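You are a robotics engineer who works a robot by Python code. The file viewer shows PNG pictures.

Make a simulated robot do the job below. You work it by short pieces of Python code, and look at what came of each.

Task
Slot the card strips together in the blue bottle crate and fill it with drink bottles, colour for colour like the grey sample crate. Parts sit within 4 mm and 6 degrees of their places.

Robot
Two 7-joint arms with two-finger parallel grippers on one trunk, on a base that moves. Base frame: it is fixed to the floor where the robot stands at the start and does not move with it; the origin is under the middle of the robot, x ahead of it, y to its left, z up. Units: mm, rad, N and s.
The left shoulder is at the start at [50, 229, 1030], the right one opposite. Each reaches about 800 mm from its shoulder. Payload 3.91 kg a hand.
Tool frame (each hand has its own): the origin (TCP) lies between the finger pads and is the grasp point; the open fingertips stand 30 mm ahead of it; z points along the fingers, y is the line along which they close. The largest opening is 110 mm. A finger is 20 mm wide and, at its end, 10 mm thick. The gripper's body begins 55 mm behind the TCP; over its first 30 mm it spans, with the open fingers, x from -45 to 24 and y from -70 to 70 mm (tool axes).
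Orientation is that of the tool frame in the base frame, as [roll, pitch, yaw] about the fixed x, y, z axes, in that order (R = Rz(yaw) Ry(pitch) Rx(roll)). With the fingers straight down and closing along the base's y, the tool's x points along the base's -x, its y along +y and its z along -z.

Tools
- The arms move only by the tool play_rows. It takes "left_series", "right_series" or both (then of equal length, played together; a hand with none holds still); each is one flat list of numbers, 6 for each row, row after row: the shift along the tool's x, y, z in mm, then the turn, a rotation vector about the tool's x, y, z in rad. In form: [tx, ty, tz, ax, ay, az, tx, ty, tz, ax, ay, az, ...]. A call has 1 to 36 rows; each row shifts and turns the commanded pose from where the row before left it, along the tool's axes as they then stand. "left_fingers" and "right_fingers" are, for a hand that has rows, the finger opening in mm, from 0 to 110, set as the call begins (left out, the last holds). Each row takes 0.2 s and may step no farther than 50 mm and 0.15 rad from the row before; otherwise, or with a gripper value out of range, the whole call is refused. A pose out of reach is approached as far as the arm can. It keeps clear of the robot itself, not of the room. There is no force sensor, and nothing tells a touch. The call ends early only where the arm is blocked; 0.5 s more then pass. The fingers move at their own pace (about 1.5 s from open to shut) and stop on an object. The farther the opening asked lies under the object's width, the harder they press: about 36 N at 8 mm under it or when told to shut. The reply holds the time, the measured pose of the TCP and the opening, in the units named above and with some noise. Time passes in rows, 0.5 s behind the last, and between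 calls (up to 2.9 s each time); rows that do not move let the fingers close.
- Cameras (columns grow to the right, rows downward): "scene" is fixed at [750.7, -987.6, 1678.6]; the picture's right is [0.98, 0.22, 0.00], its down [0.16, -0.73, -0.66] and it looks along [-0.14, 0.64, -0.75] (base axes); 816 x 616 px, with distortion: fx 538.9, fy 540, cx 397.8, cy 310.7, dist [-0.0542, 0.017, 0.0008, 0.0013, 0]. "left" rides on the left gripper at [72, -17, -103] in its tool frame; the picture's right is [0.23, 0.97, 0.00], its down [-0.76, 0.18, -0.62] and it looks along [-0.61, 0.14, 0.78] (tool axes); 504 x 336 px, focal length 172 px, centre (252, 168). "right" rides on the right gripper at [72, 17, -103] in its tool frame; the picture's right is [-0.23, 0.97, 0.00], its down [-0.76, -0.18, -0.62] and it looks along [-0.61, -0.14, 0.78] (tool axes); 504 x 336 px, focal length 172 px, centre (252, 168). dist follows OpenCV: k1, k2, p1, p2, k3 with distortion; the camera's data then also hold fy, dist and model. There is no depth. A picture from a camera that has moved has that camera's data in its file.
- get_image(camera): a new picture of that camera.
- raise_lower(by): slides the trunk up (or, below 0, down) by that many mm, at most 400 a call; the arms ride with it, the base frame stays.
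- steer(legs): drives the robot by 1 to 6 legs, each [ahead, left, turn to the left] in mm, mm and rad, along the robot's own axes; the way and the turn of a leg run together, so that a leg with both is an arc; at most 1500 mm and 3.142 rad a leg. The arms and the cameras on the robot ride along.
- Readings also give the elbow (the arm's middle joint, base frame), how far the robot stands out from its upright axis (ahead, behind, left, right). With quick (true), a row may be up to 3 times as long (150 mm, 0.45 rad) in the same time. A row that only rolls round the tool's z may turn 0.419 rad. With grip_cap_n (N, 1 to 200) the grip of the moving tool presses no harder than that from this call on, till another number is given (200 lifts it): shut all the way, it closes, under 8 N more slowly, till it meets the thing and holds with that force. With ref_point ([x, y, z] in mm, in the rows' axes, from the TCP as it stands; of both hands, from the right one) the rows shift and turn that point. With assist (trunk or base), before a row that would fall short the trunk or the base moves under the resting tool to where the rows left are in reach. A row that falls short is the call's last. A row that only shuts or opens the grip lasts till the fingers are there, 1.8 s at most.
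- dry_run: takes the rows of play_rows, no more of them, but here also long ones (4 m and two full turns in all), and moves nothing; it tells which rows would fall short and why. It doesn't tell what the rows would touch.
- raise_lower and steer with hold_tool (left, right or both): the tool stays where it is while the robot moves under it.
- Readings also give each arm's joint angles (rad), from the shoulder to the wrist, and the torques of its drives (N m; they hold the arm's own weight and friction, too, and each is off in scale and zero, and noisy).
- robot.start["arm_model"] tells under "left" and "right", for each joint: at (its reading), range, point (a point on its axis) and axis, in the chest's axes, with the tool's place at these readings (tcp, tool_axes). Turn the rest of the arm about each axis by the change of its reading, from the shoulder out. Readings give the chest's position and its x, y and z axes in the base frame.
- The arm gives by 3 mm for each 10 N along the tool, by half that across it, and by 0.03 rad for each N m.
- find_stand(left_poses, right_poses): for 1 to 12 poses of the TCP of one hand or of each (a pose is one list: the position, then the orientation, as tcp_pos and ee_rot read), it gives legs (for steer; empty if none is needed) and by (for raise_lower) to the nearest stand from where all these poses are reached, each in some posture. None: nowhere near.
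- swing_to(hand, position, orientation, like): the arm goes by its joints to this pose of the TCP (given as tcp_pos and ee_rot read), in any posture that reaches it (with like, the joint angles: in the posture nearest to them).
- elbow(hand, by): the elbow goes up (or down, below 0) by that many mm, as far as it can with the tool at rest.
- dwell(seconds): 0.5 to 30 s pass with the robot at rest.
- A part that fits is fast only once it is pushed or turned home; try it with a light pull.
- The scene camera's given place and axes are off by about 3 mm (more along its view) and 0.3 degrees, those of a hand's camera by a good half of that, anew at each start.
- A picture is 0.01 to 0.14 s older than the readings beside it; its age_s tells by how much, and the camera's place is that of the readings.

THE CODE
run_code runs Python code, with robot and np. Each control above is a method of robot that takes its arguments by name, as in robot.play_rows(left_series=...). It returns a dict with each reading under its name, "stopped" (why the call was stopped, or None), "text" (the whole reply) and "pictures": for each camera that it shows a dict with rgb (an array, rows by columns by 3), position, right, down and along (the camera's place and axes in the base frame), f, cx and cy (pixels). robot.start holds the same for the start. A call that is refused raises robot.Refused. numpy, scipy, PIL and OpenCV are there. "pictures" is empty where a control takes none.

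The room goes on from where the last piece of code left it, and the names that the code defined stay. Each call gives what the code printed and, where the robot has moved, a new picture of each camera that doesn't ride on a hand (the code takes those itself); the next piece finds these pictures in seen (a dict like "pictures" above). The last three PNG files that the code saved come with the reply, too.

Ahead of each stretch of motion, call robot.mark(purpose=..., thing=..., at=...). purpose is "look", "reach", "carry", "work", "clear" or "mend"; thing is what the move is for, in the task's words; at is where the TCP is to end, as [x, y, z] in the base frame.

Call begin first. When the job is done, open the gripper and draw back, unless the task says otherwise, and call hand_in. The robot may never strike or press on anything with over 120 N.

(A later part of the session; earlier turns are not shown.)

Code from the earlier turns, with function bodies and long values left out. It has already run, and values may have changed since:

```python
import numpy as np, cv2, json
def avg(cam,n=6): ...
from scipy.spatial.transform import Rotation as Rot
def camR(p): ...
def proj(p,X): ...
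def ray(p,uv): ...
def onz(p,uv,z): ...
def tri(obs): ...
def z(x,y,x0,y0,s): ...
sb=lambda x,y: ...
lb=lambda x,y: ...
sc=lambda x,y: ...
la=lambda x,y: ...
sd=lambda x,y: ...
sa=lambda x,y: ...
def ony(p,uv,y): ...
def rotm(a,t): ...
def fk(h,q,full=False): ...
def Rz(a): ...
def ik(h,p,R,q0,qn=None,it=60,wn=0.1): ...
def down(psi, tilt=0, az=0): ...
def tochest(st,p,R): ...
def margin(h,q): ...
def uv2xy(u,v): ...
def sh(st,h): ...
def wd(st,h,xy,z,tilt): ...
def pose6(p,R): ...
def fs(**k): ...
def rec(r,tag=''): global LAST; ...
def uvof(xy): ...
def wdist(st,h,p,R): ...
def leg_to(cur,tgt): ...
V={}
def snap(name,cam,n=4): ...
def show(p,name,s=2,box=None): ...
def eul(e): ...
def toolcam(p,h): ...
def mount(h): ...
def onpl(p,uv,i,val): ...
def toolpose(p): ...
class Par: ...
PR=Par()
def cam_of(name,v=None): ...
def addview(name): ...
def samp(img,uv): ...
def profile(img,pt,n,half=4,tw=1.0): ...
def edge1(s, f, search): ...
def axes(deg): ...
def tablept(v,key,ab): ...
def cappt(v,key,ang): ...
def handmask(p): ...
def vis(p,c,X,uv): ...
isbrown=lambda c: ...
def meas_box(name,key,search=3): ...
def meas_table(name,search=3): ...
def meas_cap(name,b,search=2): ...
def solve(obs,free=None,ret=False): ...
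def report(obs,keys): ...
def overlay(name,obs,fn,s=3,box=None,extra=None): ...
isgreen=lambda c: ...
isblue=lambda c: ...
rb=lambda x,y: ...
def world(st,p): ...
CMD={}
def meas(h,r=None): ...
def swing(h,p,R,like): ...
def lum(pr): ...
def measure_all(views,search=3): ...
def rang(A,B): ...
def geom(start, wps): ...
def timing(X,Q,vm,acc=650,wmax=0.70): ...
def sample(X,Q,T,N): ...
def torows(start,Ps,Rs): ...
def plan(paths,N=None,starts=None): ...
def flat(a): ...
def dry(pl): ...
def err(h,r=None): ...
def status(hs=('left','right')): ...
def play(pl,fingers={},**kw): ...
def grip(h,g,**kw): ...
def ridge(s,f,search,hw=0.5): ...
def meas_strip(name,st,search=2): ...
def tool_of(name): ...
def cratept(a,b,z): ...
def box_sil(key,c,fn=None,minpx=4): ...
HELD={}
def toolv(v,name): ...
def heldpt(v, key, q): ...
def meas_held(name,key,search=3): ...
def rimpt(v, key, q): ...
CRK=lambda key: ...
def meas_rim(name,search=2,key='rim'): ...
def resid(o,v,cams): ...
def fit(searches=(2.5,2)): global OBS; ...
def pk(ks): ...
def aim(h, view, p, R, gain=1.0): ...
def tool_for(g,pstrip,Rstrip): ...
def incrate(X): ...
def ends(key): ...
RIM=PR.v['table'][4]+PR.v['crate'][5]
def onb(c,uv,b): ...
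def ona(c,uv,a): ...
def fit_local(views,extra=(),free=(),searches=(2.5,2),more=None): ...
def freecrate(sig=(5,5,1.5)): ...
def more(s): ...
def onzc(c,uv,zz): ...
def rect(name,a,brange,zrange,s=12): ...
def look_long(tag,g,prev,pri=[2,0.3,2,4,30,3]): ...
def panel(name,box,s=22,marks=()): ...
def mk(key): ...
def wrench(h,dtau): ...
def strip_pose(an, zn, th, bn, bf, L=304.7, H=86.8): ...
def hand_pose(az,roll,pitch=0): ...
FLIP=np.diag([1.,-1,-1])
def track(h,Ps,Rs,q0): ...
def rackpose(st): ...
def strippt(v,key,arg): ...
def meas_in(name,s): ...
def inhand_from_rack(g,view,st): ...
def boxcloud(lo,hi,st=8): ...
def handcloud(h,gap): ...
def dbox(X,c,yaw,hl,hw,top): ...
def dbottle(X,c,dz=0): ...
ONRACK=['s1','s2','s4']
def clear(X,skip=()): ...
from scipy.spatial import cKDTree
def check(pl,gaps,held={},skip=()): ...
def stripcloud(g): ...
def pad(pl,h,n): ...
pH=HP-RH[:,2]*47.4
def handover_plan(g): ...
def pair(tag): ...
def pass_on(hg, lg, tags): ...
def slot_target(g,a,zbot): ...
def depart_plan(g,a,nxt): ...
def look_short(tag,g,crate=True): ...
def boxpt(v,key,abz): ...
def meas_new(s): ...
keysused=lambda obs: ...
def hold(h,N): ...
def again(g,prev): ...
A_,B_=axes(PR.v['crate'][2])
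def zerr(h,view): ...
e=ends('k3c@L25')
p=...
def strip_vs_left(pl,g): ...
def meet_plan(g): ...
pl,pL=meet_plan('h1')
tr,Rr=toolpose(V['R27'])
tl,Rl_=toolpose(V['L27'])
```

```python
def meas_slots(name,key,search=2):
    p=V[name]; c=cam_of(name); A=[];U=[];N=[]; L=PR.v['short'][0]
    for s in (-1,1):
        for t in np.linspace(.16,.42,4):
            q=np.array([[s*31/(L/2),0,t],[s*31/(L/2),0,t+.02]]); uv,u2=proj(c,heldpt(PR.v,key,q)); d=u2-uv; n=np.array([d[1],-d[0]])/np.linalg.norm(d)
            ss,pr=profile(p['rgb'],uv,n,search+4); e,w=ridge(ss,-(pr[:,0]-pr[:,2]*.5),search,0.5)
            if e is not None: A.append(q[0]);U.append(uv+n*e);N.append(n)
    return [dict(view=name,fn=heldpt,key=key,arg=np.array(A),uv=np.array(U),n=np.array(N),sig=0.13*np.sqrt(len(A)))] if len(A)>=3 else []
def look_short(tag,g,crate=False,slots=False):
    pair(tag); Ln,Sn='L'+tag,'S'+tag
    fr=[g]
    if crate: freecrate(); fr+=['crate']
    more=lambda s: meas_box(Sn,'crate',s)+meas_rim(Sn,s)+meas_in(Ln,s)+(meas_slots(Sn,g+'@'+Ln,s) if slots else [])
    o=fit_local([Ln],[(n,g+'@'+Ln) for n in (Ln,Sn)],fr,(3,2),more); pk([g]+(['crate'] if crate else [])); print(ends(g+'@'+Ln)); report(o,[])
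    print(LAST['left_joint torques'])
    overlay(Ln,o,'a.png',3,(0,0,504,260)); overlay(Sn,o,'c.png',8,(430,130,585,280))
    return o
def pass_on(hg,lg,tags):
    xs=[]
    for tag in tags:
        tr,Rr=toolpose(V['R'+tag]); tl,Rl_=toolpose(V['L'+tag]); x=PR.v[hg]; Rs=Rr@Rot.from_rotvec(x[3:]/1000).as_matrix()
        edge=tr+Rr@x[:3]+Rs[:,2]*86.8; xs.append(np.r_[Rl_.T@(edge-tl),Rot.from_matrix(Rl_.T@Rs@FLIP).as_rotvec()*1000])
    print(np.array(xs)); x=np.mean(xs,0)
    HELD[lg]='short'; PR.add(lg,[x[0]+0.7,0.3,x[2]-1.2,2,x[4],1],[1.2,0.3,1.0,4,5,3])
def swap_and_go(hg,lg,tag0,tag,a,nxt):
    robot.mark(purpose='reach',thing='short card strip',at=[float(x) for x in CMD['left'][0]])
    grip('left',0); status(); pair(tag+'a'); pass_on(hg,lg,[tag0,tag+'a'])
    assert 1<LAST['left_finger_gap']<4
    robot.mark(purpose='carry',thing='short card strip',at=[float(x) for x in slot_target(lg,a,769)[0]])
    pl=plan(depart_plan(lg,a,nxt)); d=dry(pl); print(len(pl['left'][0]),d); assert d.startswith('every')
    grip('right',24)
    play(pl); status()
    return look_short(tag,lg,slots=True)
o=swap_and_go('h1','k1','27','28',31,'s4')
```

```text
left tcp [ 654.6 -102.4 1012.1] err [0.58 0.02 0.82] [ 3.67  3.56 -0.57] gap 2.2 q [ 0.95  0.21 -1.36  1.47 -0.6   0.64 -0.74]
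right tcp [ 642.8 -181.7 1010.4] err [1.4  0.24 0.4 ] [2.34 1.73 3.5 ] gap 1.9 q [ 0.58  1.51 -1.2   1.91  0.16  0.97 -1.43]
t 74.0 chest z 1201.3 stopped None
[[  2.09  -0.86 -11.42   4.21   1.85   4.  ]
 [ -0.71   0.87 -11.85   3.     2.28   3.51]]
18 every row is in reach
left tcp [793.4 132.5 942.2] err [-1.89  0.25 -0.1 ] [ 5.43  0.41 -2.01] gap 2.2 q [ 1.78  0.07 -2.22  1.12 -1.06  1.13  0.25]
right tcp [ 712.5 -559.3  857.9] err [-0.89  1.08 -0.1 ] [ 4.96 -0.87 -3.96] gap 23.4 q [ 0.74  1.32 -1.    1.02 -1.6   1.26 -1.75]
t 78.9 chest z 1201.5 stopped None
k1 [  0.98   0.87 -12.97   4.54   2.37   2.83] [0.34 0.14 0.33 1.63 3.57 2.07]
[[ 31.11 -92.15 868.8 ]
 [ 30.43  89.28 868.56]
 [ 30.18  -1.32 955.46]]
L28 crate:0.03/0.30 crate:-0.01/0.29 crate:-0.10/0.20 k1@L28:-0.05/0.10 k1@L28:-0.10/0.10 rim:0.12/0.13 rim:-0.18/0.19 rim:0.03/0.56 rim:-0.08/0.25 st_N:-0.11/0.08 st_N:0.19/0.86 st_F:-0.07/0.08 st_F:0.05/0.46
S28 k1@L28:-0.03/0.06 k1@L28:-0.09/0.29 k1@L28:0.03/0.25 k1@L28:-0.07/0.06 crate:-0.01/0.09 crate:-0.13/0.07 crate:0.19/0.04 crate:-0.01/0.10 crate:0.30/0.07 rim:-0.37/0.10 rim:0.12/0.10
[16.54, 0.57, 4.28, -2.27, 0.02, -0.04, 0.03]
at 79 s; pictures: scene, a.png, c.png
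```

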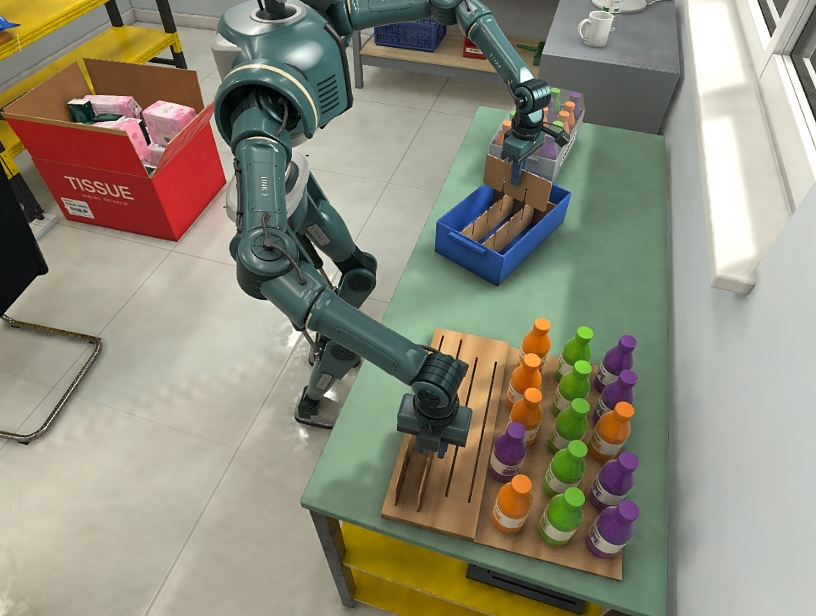

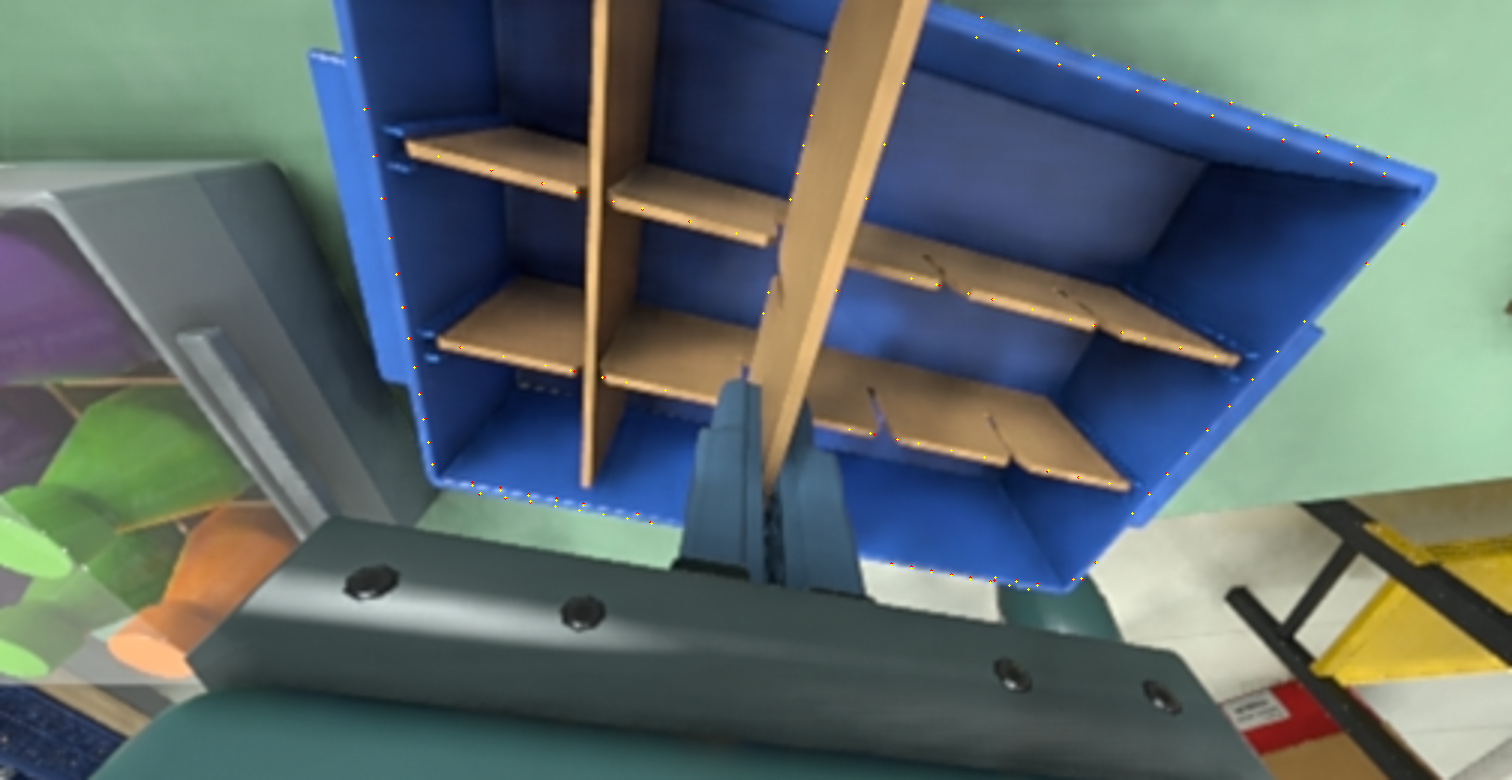

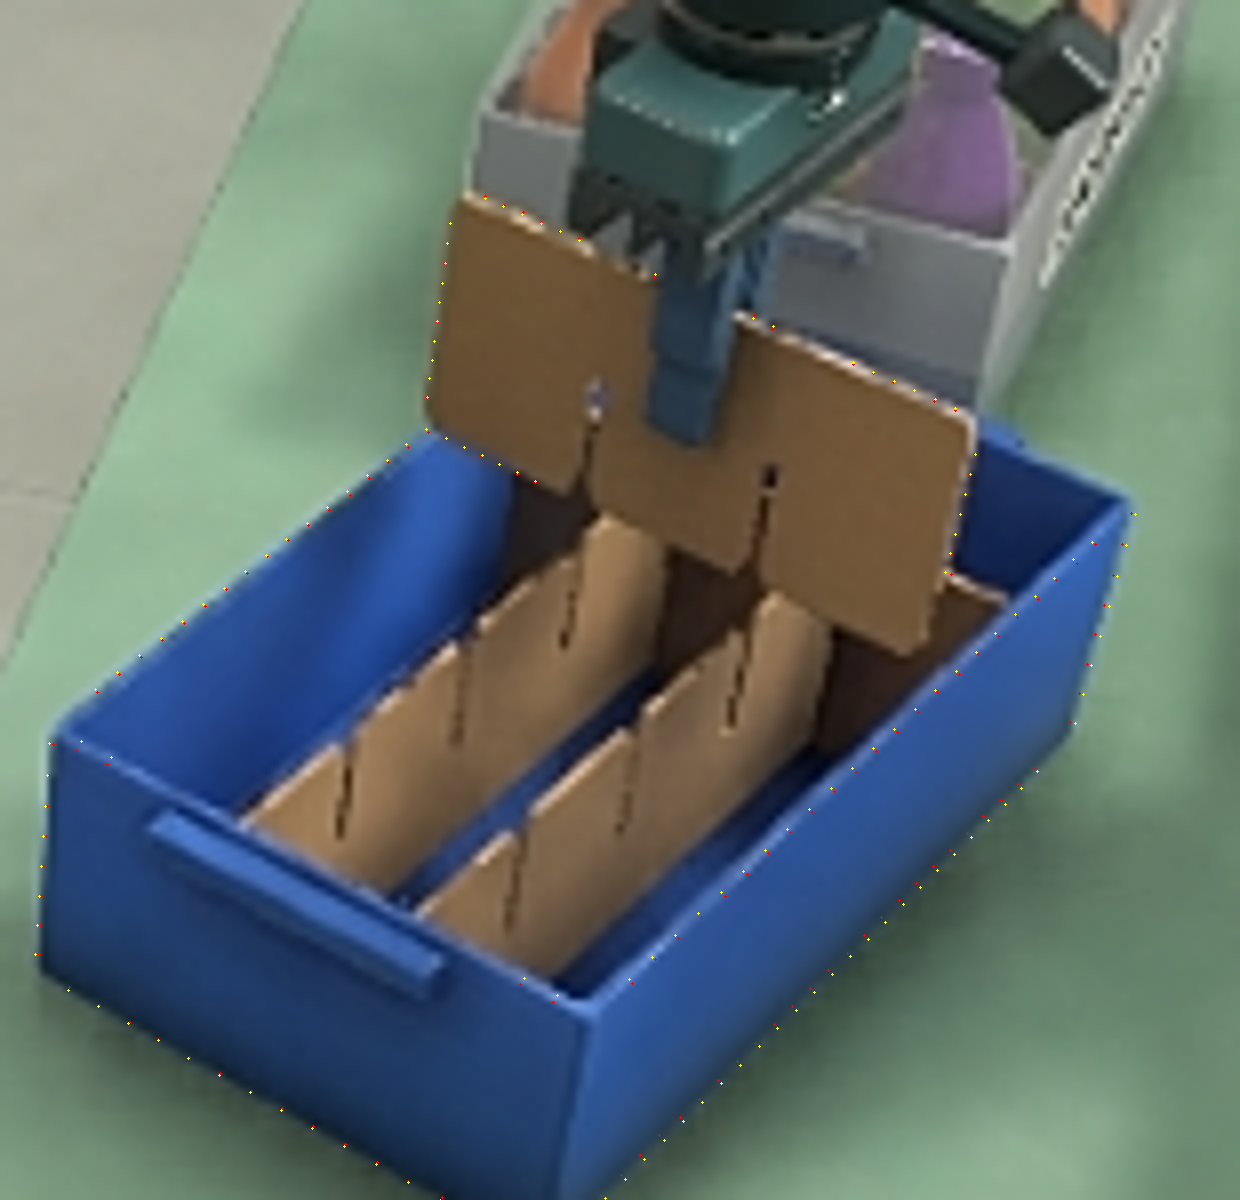

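```python
GA,GB,GY=-0.9,0.6,0.04
def insert_short(g,tag,a,nxt,hg):
    if nxt:
        V['R'+tag]['gone']=list(V['R'+tag]['gone'])+['crate']; fit_local(['R'+tag]); inhand_from_rack(hg,'R'+tag,nxt)
    p,R=aim('left','L'+tag,*slot_target(g,a,RIM+2)); print('corr',p-CMD['left'][0])
    pl=plan({'left':[dict(p=p,R=R,v=18),dict(p=p+[0,0,-24],v=40)]})
    if nxt: pl['right']=hold('right',len(pl['left'][0])); ONRACK.remove(nxt)
    play(pl,{'right':0} if nxt else {}); status()
    again(g+'b',g); look_short(tag+'b',g+'b'); e=ends(g+'b@L'+tag+'b')
    da=a+GA-e[:2,0].mean(); db=GB-e[:2,1].mean(); print('off',da,db)
    if abs(da)>1.6 or abs(db)>1.6 or abs(e[0,2]-e[1,2])>2.5 or zerr('left','L'+tag+'b')>2 or abs(LAST['left_joint torques'][5])>0.8:
        print('CHECK'); return
    dz=768.8-e[:2,2].mean(); p=CMD['left'][0]+0.6*da*A_+0.6*db*B_
    play(plan({'left':[dict(p=p+[0,0,-20],v=60),dict(p=p+[0,0,-42],v=40),dict(p=p+[0,0,dz+5],v=70),dict(p=p+[0,0,dz-4],v=25)]})); status(['left'])
    again(g+'c',g+'b'); look_short(tag+'c',g+'c')
insert_short('k1','28',31,'s4','h4')
```

```text
in tool [-1.22 -0.03  4.13]
corr [ 1.62 -1.07 -4.32]
left tcp [796.1 131.7 913.7] err [-0.81  0.52 -0.28] [ 3.31 -2.66  0.55] gap 2.2 q [ 1.71  0.05 -2.23  1.07 -1.08  1.09  0.25]
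right tcp [ 712.5 -559.4  857.9] err [-0.89  0.98 -0.1 ] [ 5.03  0.31 -3.96] gap 2.0 q [ 0.74  1.32 -1.    1.02 -1.6   1.26 -1.75]
t 80.3 chest z 1201.4 stopped None
k1b [  0.56   0.87 -13.15   4.39   4.48   1.78] [0.38 0.16 0.33 1.72 4.88 2.01]
[[ 29.79 -89.66 840.41]
 [ 30.78  91.77 841.47]
 [ 30.4    0.55 927.72]]
L28b crate:0.14/0.09 crate:-0.13/0.22 k1b@L28b:-0.01/0.09 k1b@L28b:-0.01/0.08 rim:0.09/0.06 rim:-0.05/0.26 rim:-0.07/0.34 st_N:-0.15/0.05 st_N:0.54/0.61 st_F:-0.07/0.07 st_F:-0.10/0.36
S28b k1b@L28b:-0.01/0.13 k1b@L28b:0.08/0.91 k1b@L28b:-0.08/0.39 k1b@L28b:-0.07/0.13 crate:0.00/0.09 crate:-0.10/0.04 crate:0.21/0.02 crate:-0.05/0.29 crate:0.31/0.08 rim:-0.35/0.10 rim:0.07/0.14 rim:0.13/0.10
[16.59, 0.19, 4.0, -2.18, -0.03, -0.17, 0.06]
off -0.18373760651467563 -0.45770132399396746
left tcp [796.7 130.8 840.5] err [ 0.09 -0.41  2.66] [-1.06  1.92  4.56] gap 2.2 q [ 1.5   0.01 -2.19  0.91 -1.2   1.05  0.21]
t 82.2 chest z 1205.7 stopped None
k1c [  0.57   0.87 -14.04   7.17  -6.45   1.97] [1.   0.22 0.57 2.01 9.48 2.54]
[[ 29.07 -90.55 769.55]
 [ 30.38  90.87 768.01]
 [ 29.97   0.89 855.56]]
L28c k1c@L28c:-0.04/0.08 k1c@L28c:-0.05/0.16 st_F:0.17/0.28 st_F:0.09/0.24
S28c k1c@L28c:-0.06/0.15 crate:0.01/0.10 crate:-0.12/0.07 crate:0.18/0.04 crate:-0.12/0.13 crate:0.30/0.07 rim:-0.34/0.04 rim:-0.04/0.13 rim:0.14/0.57 rim:0.14/0.09
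[12.51, -0.63, 2.32, -0.77, 0.11, -0.48, 0.08]
at 82 s; pictures: scene, a.png, c.png
```

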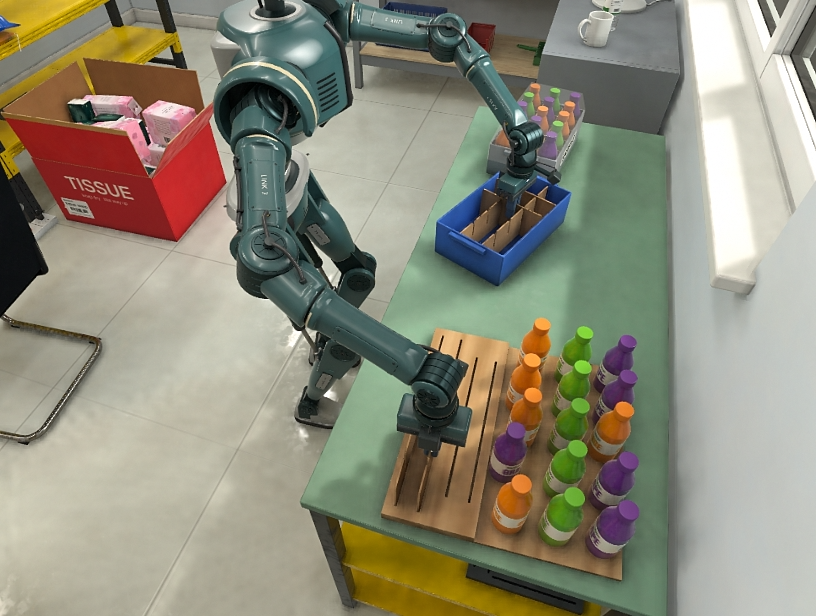

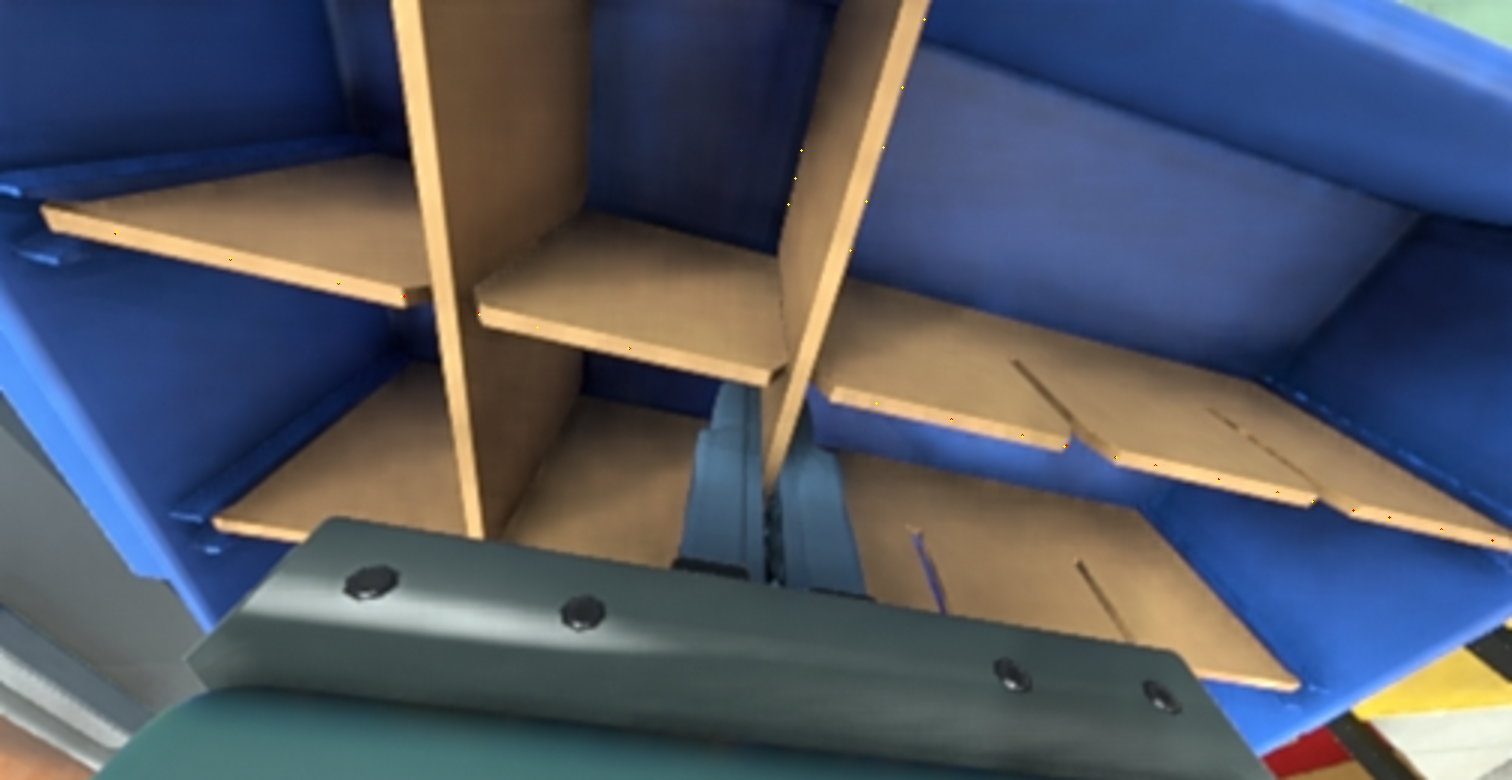

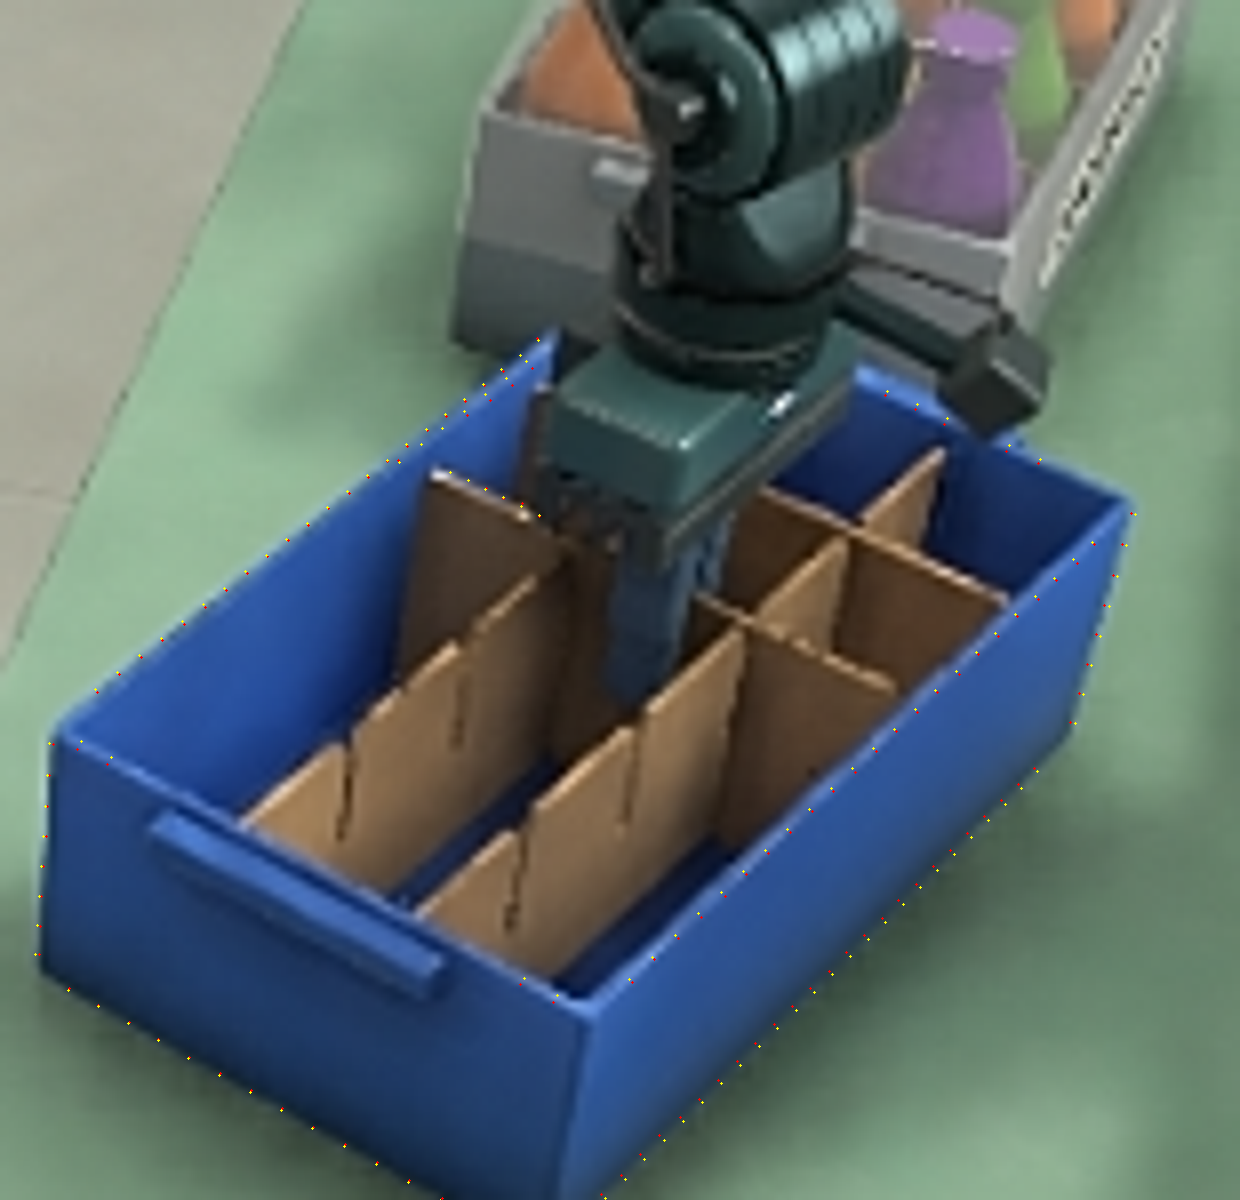

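```python
def minclear(h,pl,cloud,i0=0,i1=None,skip=()):
    c=[clear(cloud@R.T+p,skip) for p,R in list(zip(*pl[h]))[i0:i1]]; return min(c,key=lambda x:x[1])
def meet(hg,tag):
    pl,pL=meet_plan(hg); d=dry(pl); c1=minclear('right',pl,stripcloud(hg),3); c2=minclear('left',pl,handcloud('left',30),2); print(len(pl['left'][0]),d,c1,c2)
    assert d.startswith('every') and c1[1]>15 and c2[1]>15
    robot.mark(purpose='clear',thing='short card strip',at=[float(x) for x in CMD['left'][0]+[0,0,105]])
    grip('left',30)
    robot.mark(purpose='carry',thing='short card strip',at=[float(x) for x in pH])
    play(pl); status(); pair(tag)
    tr,Rr=toolpose(V['R'+tag]); tl,Rl_=toolpose(V['L'+tag]); print('edge in left',Rl_.T@(tr+Rr@heldpt(PR.v,hg+'@tool',[0,0,0])[0]-tl))
    show(V['L'+tag],'b.png',2,(0,0,504,260)); show(V['S'+tag],'c.png',5,(390,130,590,290))
meet('h4','29')
```

```text
22 every row is in reach ('s2', 33) ('crate', 20)
left tcp [ 651.7 -104.1 1010.2] err [ 0.07 -1.44  1.02] [1.91 1.79 1.1 ] gap 30.0 q [ 0.92  0.21 -1.34  1.46 -0.64  0.65 -0.73]
right tcp [ 643.2 -181.7 1009.5] err [ 1.8   0.24 -0.5 ] [ 2.37 -3.33 -0.83] gap 2.0 q [ 0.45  1.5  -1.07  1.9   0.14  0.98 -1.44]
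t 87.9 chest z 1206.6 stopped None
edge in left [ -0.97  -0.67 -12.98]
at 88 s; pictures: scene, b.png, c.png
```

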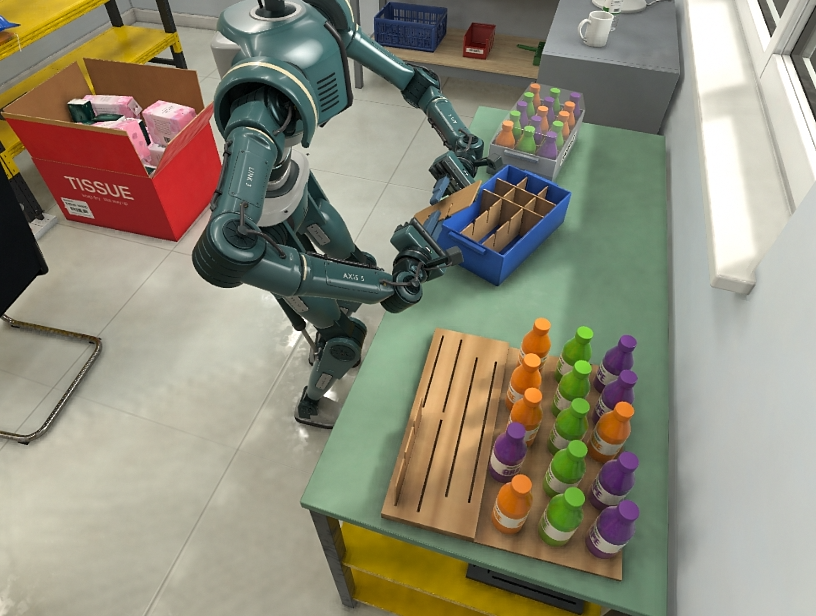

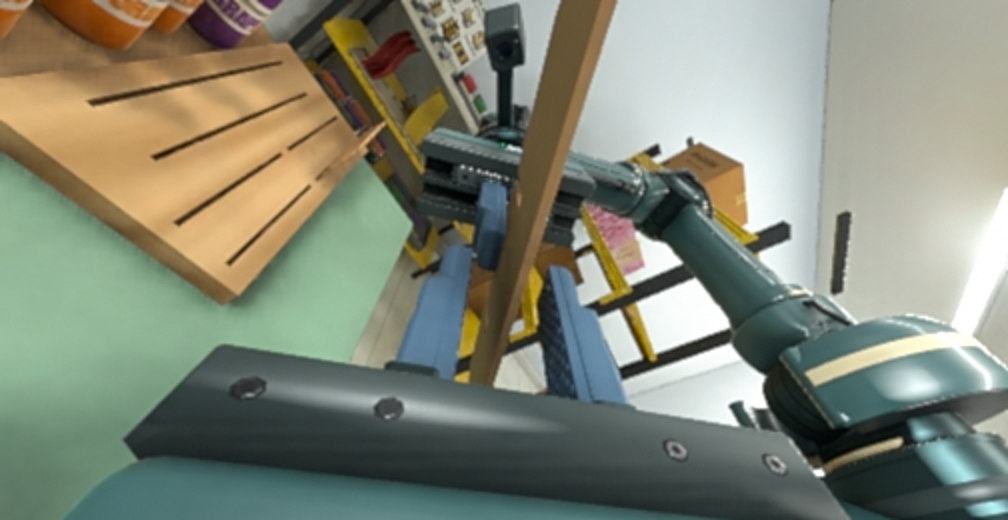

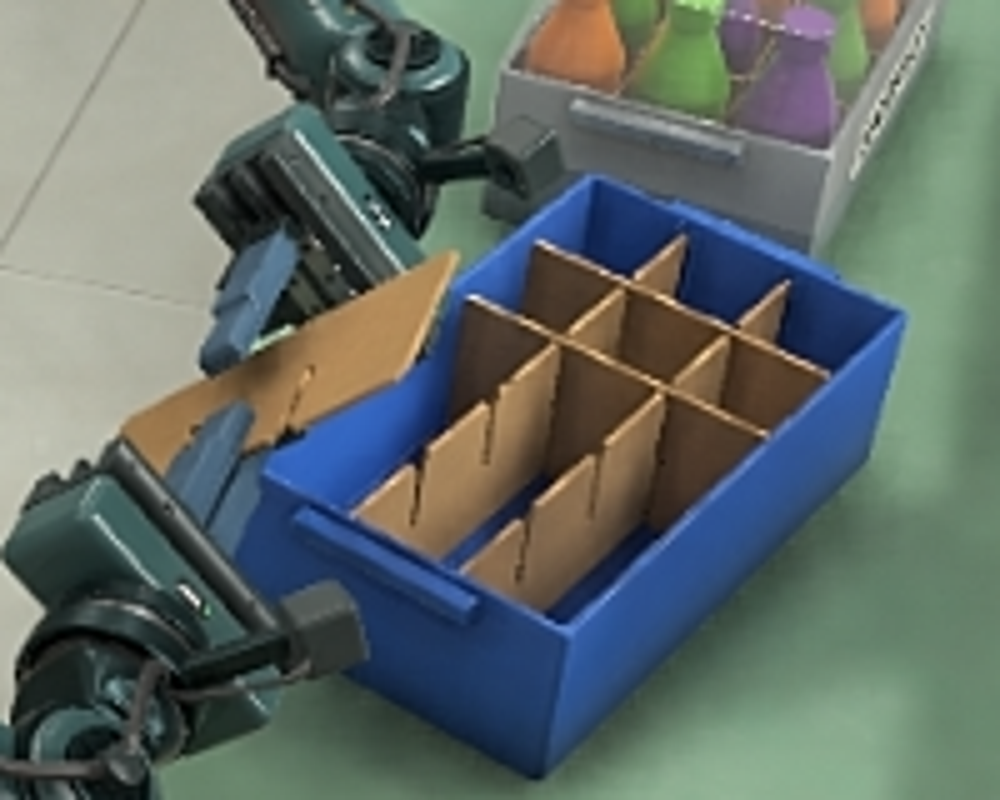

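```python
o=swap_and_go('h4','k4','29','30',-31,'s2')
```

```text
left tcp [ 651.9 -104.1 1009.8] err [ 0.27 -1.44  0.62] [ 3.7  -1.49  6.11] gap 2.4 q [ 0.92  0.21 -1.34  1.46 -0.65  0.65 -0.73]
right tcp [ 643.  -181.7 1009.7] err [ 1.6   0.24 -0.3 ] [ 3.25 -2.44 -0.16] gap 2.0 q [ 0.45  1.5  -1.07  1.9   0.14  0.98 -1.43]
t 88.6 chest z 1206.6 stopped None
[[ -0.97  -0.67 -13.     1.18   3.36   5.92]
 [ -0.59   0.63 -13.84  -0.41   1.59   2.75]]
18 every row is in reach
left tcp [767.6  77.7 939.8] err [ 0.25  1.16 -0.72] [1.55 2.03 5.01] gap 2.3 q [ 1.8  -0.03 -2.22  1.18 -1.06  1.09  0.39]
right tcp [ 672.6 -557.9  858.4] err [-0.88  0.07  0.4 ] [ 4.19  3.37 -1.66] gap 23.9 q [ 0.65  1.46 -1.07  1.21 -1.49  1.15 -1.7 ]
t 93.5 chest z 1203.2 stopped None
k4 [  0.9    0.74 -14.86   3.59   6.7    2.37] [0.47 0.15 0.35 1.65 3.58 2.13]
[[-30.17 -90.49 869.13]
 [-29.51  90.94 869.4 ]
 [-30.12   0.1  956.04]]
L30 crate:-0.02/0.28 crate:-0.08/0.25 crate:-0.08/0.16 table:0.82/0.18 k4@L30:-0.04/0.12 k4@L30:-0.07/0.06 rim:0.26/0.25 rim:-0.16/0.26 rim:-0.44/0.19 rim:-0.03/0.24 st_N:-0.10/0.07 st_N:-0.11/0.12 st_F:-0.06/0.08 st_F:-0.20/1.15
S30 k4@L30:0.05/0.05 k4@L30:0.07/0.42 k4@L30:-0.11/0.09 crate:0.00/0.09 crate:-0.12/0.05 crate:0.19/0.04 crate:-0.14/0.05 crate:-0.10/0.22 crate:0.30/0.08 rim:-0.39/0.11 rim:-0.01/0.15 rim:0.12/0.10
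[15.06, 0.29, 3.95, -2.7, -0.01, -0.14, 0.04]
at 93 s; pictures: scene, a.png, c.png
```

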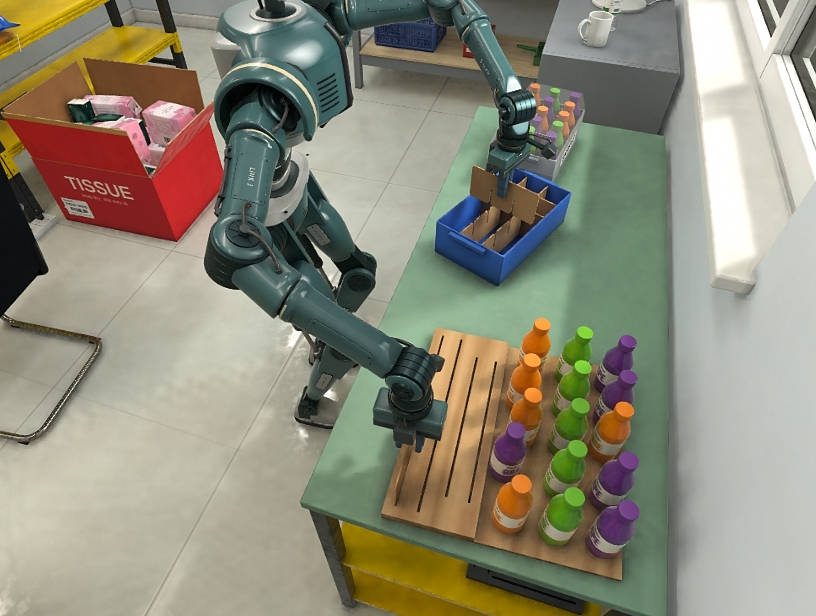

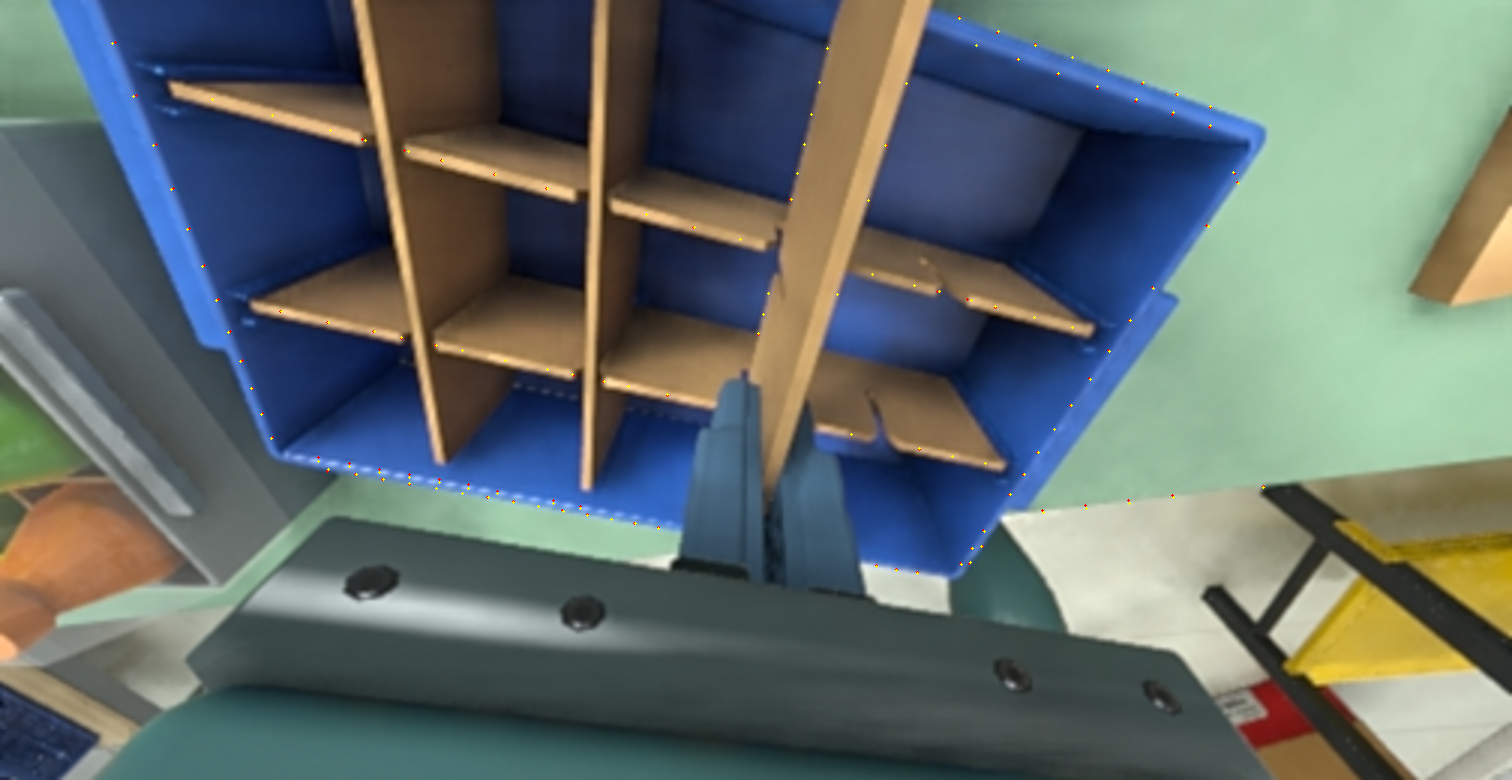

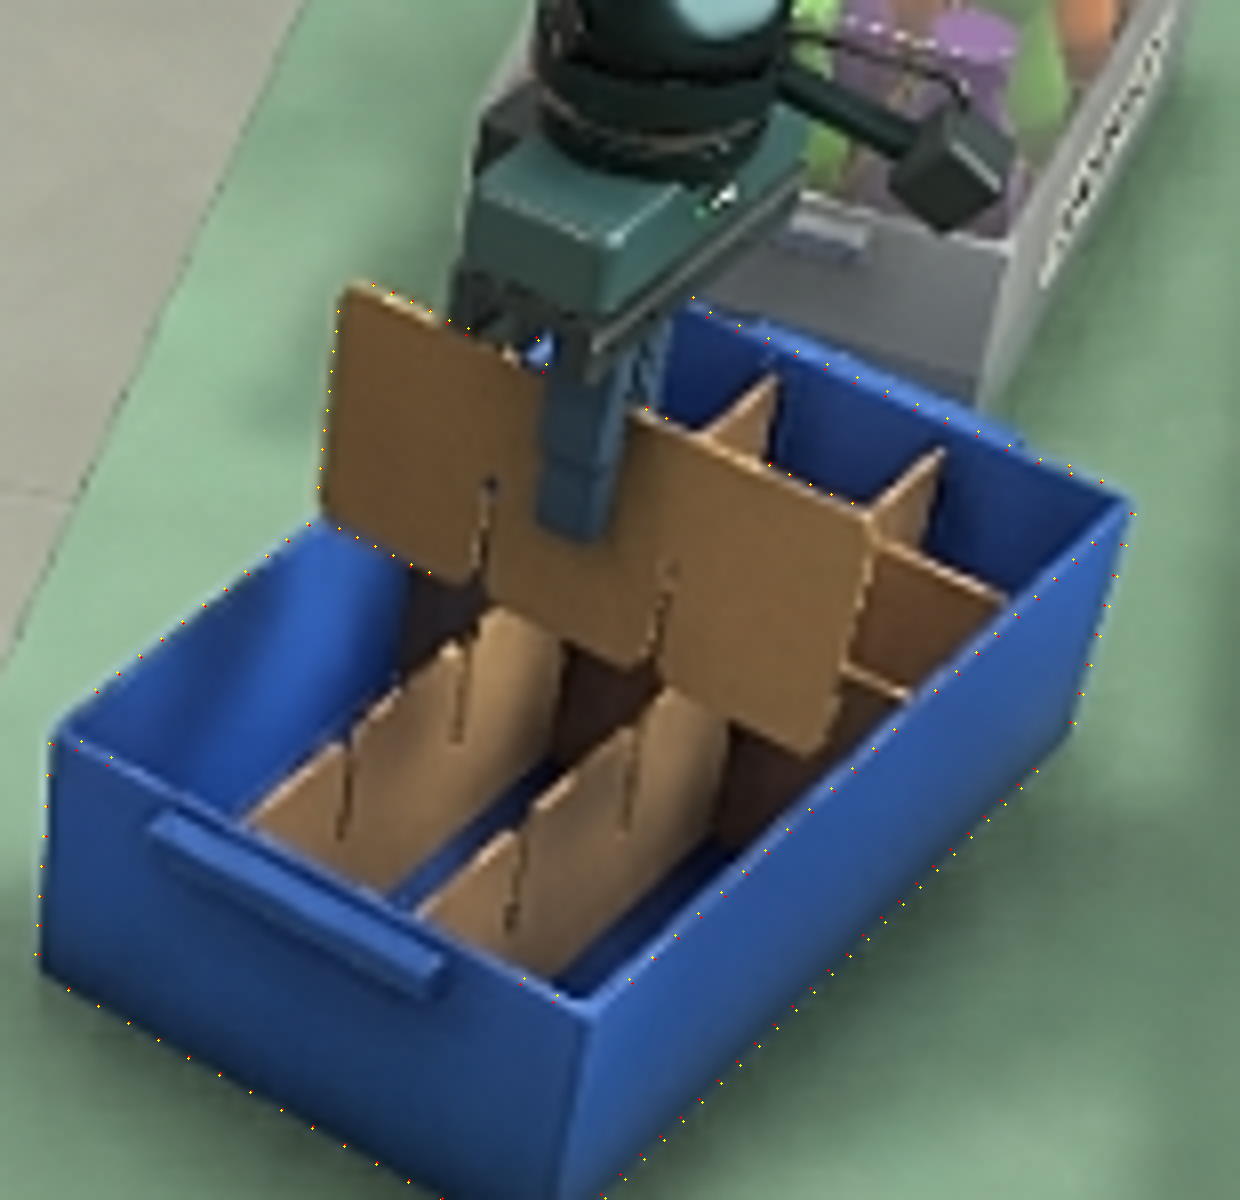

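```python
insert_short('k4','30',-31,'s2','h2')
```

```text
in tool [-0.99  0.15  4.59]
corr [-0.45 -1.84 -4.9 ]
left tcp [766.2  76.8 913.8] err [-0.7   2.1   2.18] [ 1.53  3.77 -0.98] gap 2.3 q [ 1.73 -0.05 -2.24  1.14 -1.07  1.06  0.38]
right tcp [ 673.2 -558.5  857.5] err [-0.28 -0.53 -0.5 ] [ 3.53 -8.8  -2.68] gap 1.7 q [ 0.64  1.47 -1.07  1.21 -1.49  1.14 -1.7 ]
t 94.9 chest z 1203.2 stopped None
k4b [  1.12   0.84 -14.56   4.52   4.72   2.67] [0.46 0.16 0.36 1.76 5.58 2.06]
[[-31.54 -90.13 841.21]
 [-32.59  91.31 840.47]
 [-32.02   0.94 927.62]]
L30b crate:0.05/0.26 crate:-0.10/0.12 table:0.81/0.32 k4b@L30b:-0.02/0.09 k4b@L30b:-0.04/0.12 rim:0.40/0.29 rim:-0.19/0.24 rim:-0.02/0.25 st_N:-0.20/0.04 st_N:-0.07/0.10 st_F:-0.15/0.06 st_F:-0.07/1.26
S30b k4b@L30b:0.13/0.14 k4b@L30b:0.41/1.10 k4b@L30b:0.14/0.39 k4b@L30b:-0.04/0.09 crate:0.01/0.09 crate:-0.13/0.04 crate:0.19/0.04 crate:0.01/0.38 crate:0.28/0.08 rim:-0.39/0.11 rim:0.02/0.13 rim:0.12/0.10
[15.39, 0.21, 3.87, -3.08, -0.2, -0.62, 0.04]
off 0.16539392971194644 0.00899406892706478
left tcp [766.5  74.3 839.3] err [-0.45 -0.48  3.72] [ 3.07 -3.88  1.  ] gap 2.3 q [ 1.51 -0.07 -2.18  1.   -1.26  1.03  0.38]
t 97.0 chest z 1207.9 stopped None
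k4c [  1.12   0.89 -14.67   4.52  -0.74   2.11] [ 1.    0.23  0.89  4.   15.92  2.72]
[[-34.3  -88.99 767.36]
 [-34.92  92.45 766.86]
 [-34.88   1.97 853.89]]
L30c k4c@L30c:-0.02/0.15 rim:0.08/0.35
S30c crate:0.20/0.09 crate:-0.21/0.08 crate:0.18/0.04 crate:0.09/0.13 crate:0.13/0.14 rim:-0.47/0.14 rim:-0.04/0.16 rim:-0.04/0.19
[11.87, -1.86, 3.99, -1.68, -0.17, -1.24, 0.0]
at 97 s; pictures: scene, a.png, c.png
```

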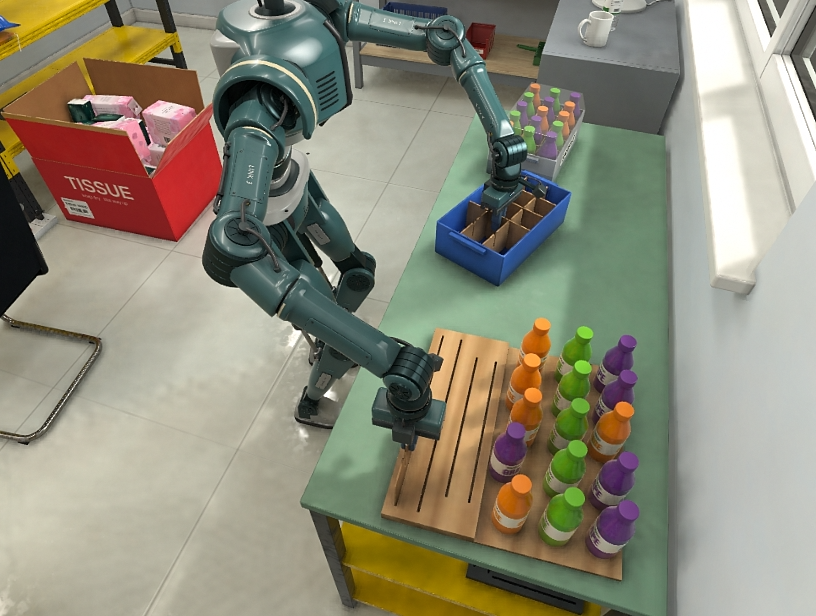

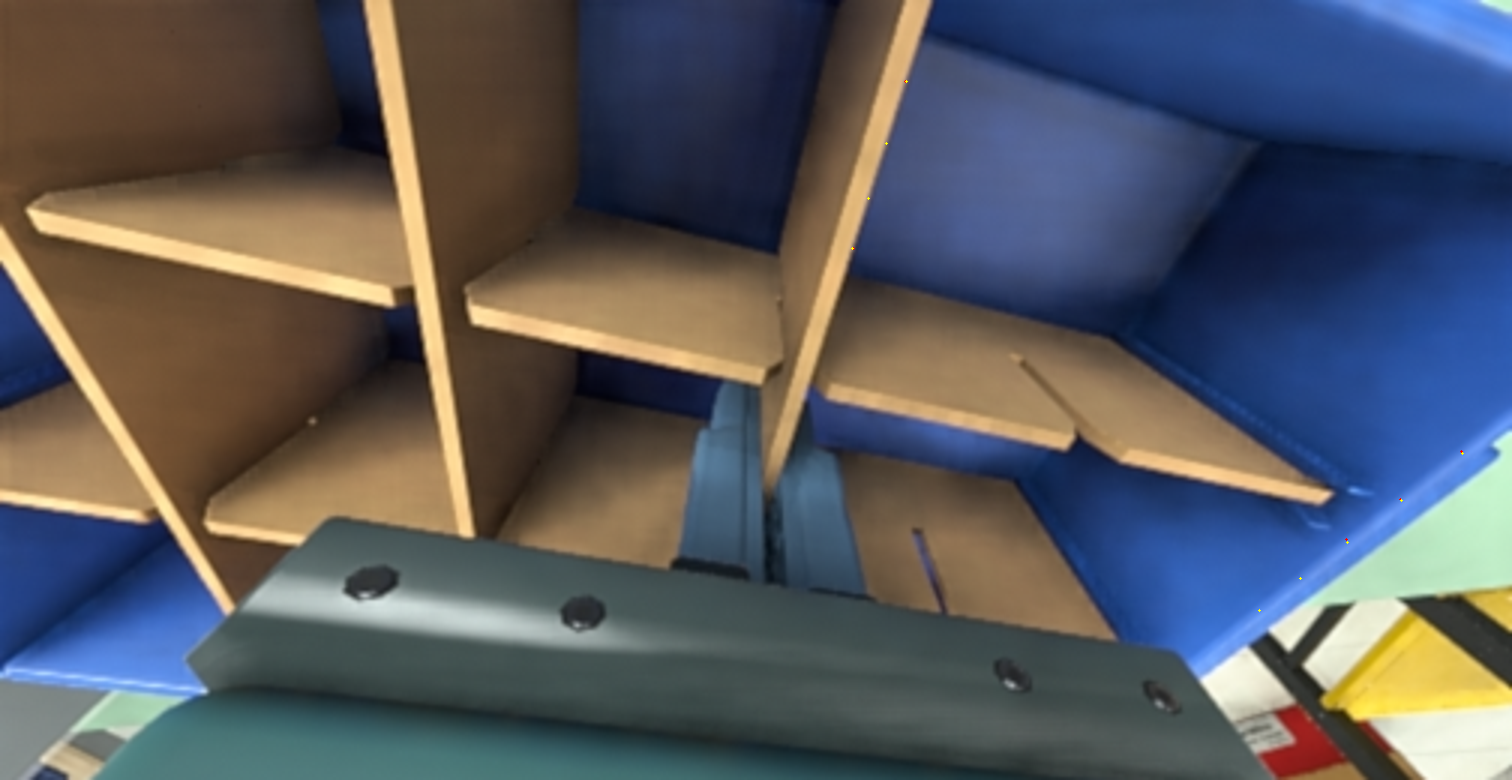

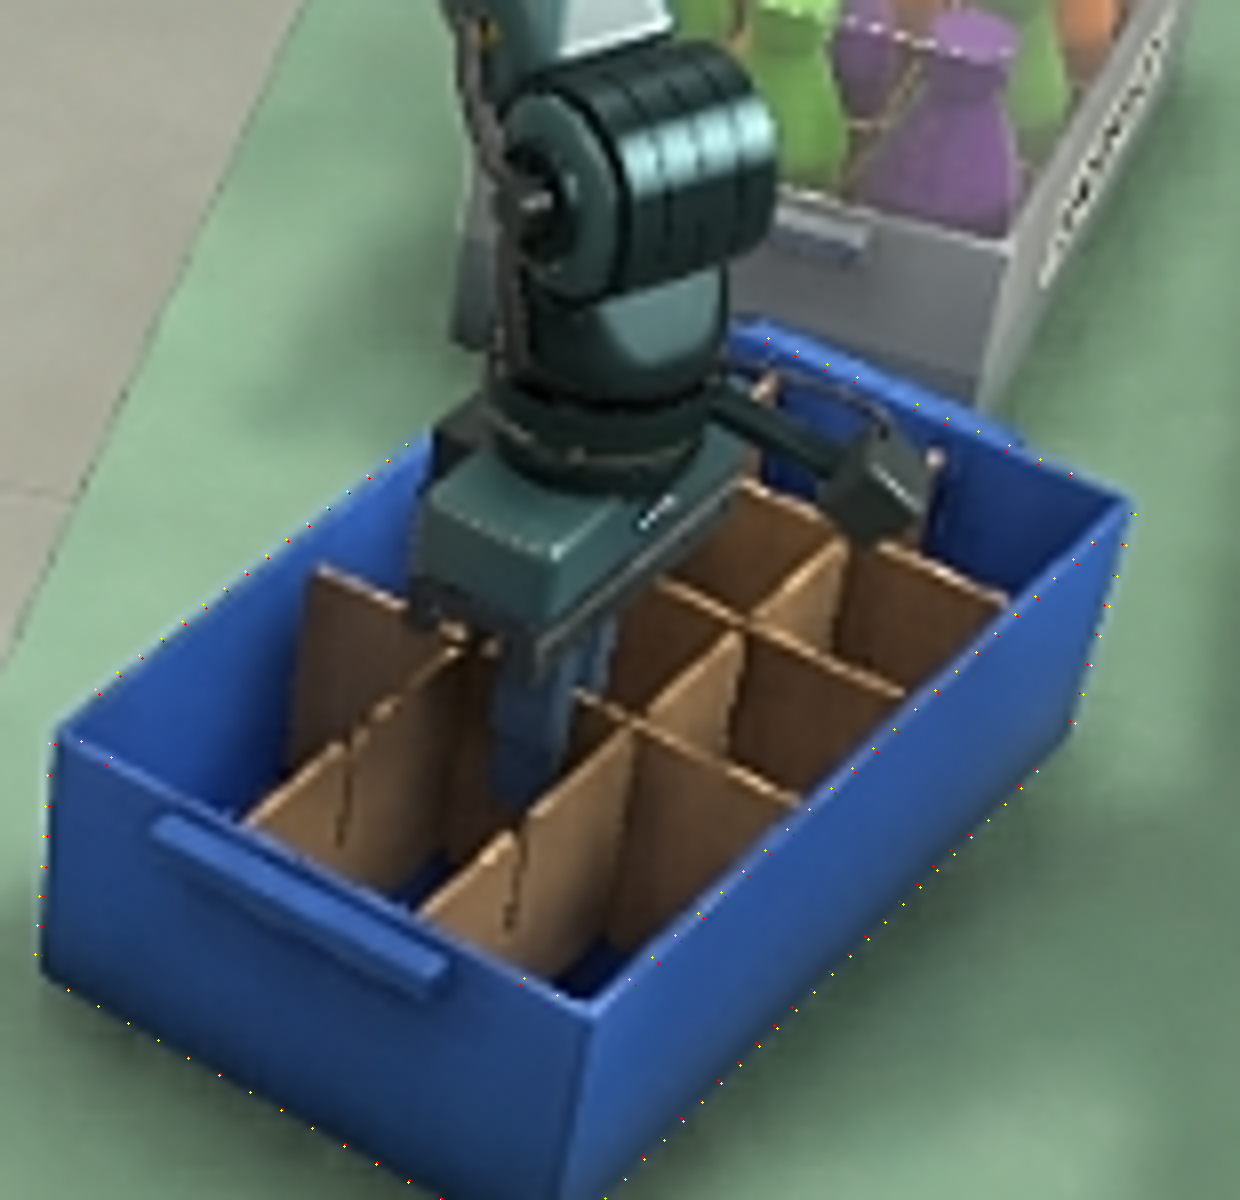

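```python
meet('h2','31')
```

```text
22 every row is in reach ('rack', 103) ('crate', 18)
left tcp [ 651.8 -101.5 1012.2] err [-0.07  0.73  2.86] [2.5  0.7  2.77] gap 30.4 q [ 0.91  0.21 -1.31  1.49 -0.69  0.66 -0.68]
right tcp [ 641.8 -181.4 1008.6] err [ 0.4   0.54 -1.4 ] [ 2.22 -4.32 -3.83] gap 1.7 q [ 0.49  1.51 -1.11  1.91  0.16  0.97 -1.44]
t 102.7 chest z 1200.7 stopped None
edge in left [ -0.63  -2.65 -11.35]
at 103 s; pictures: scene, b.png, c.png
```

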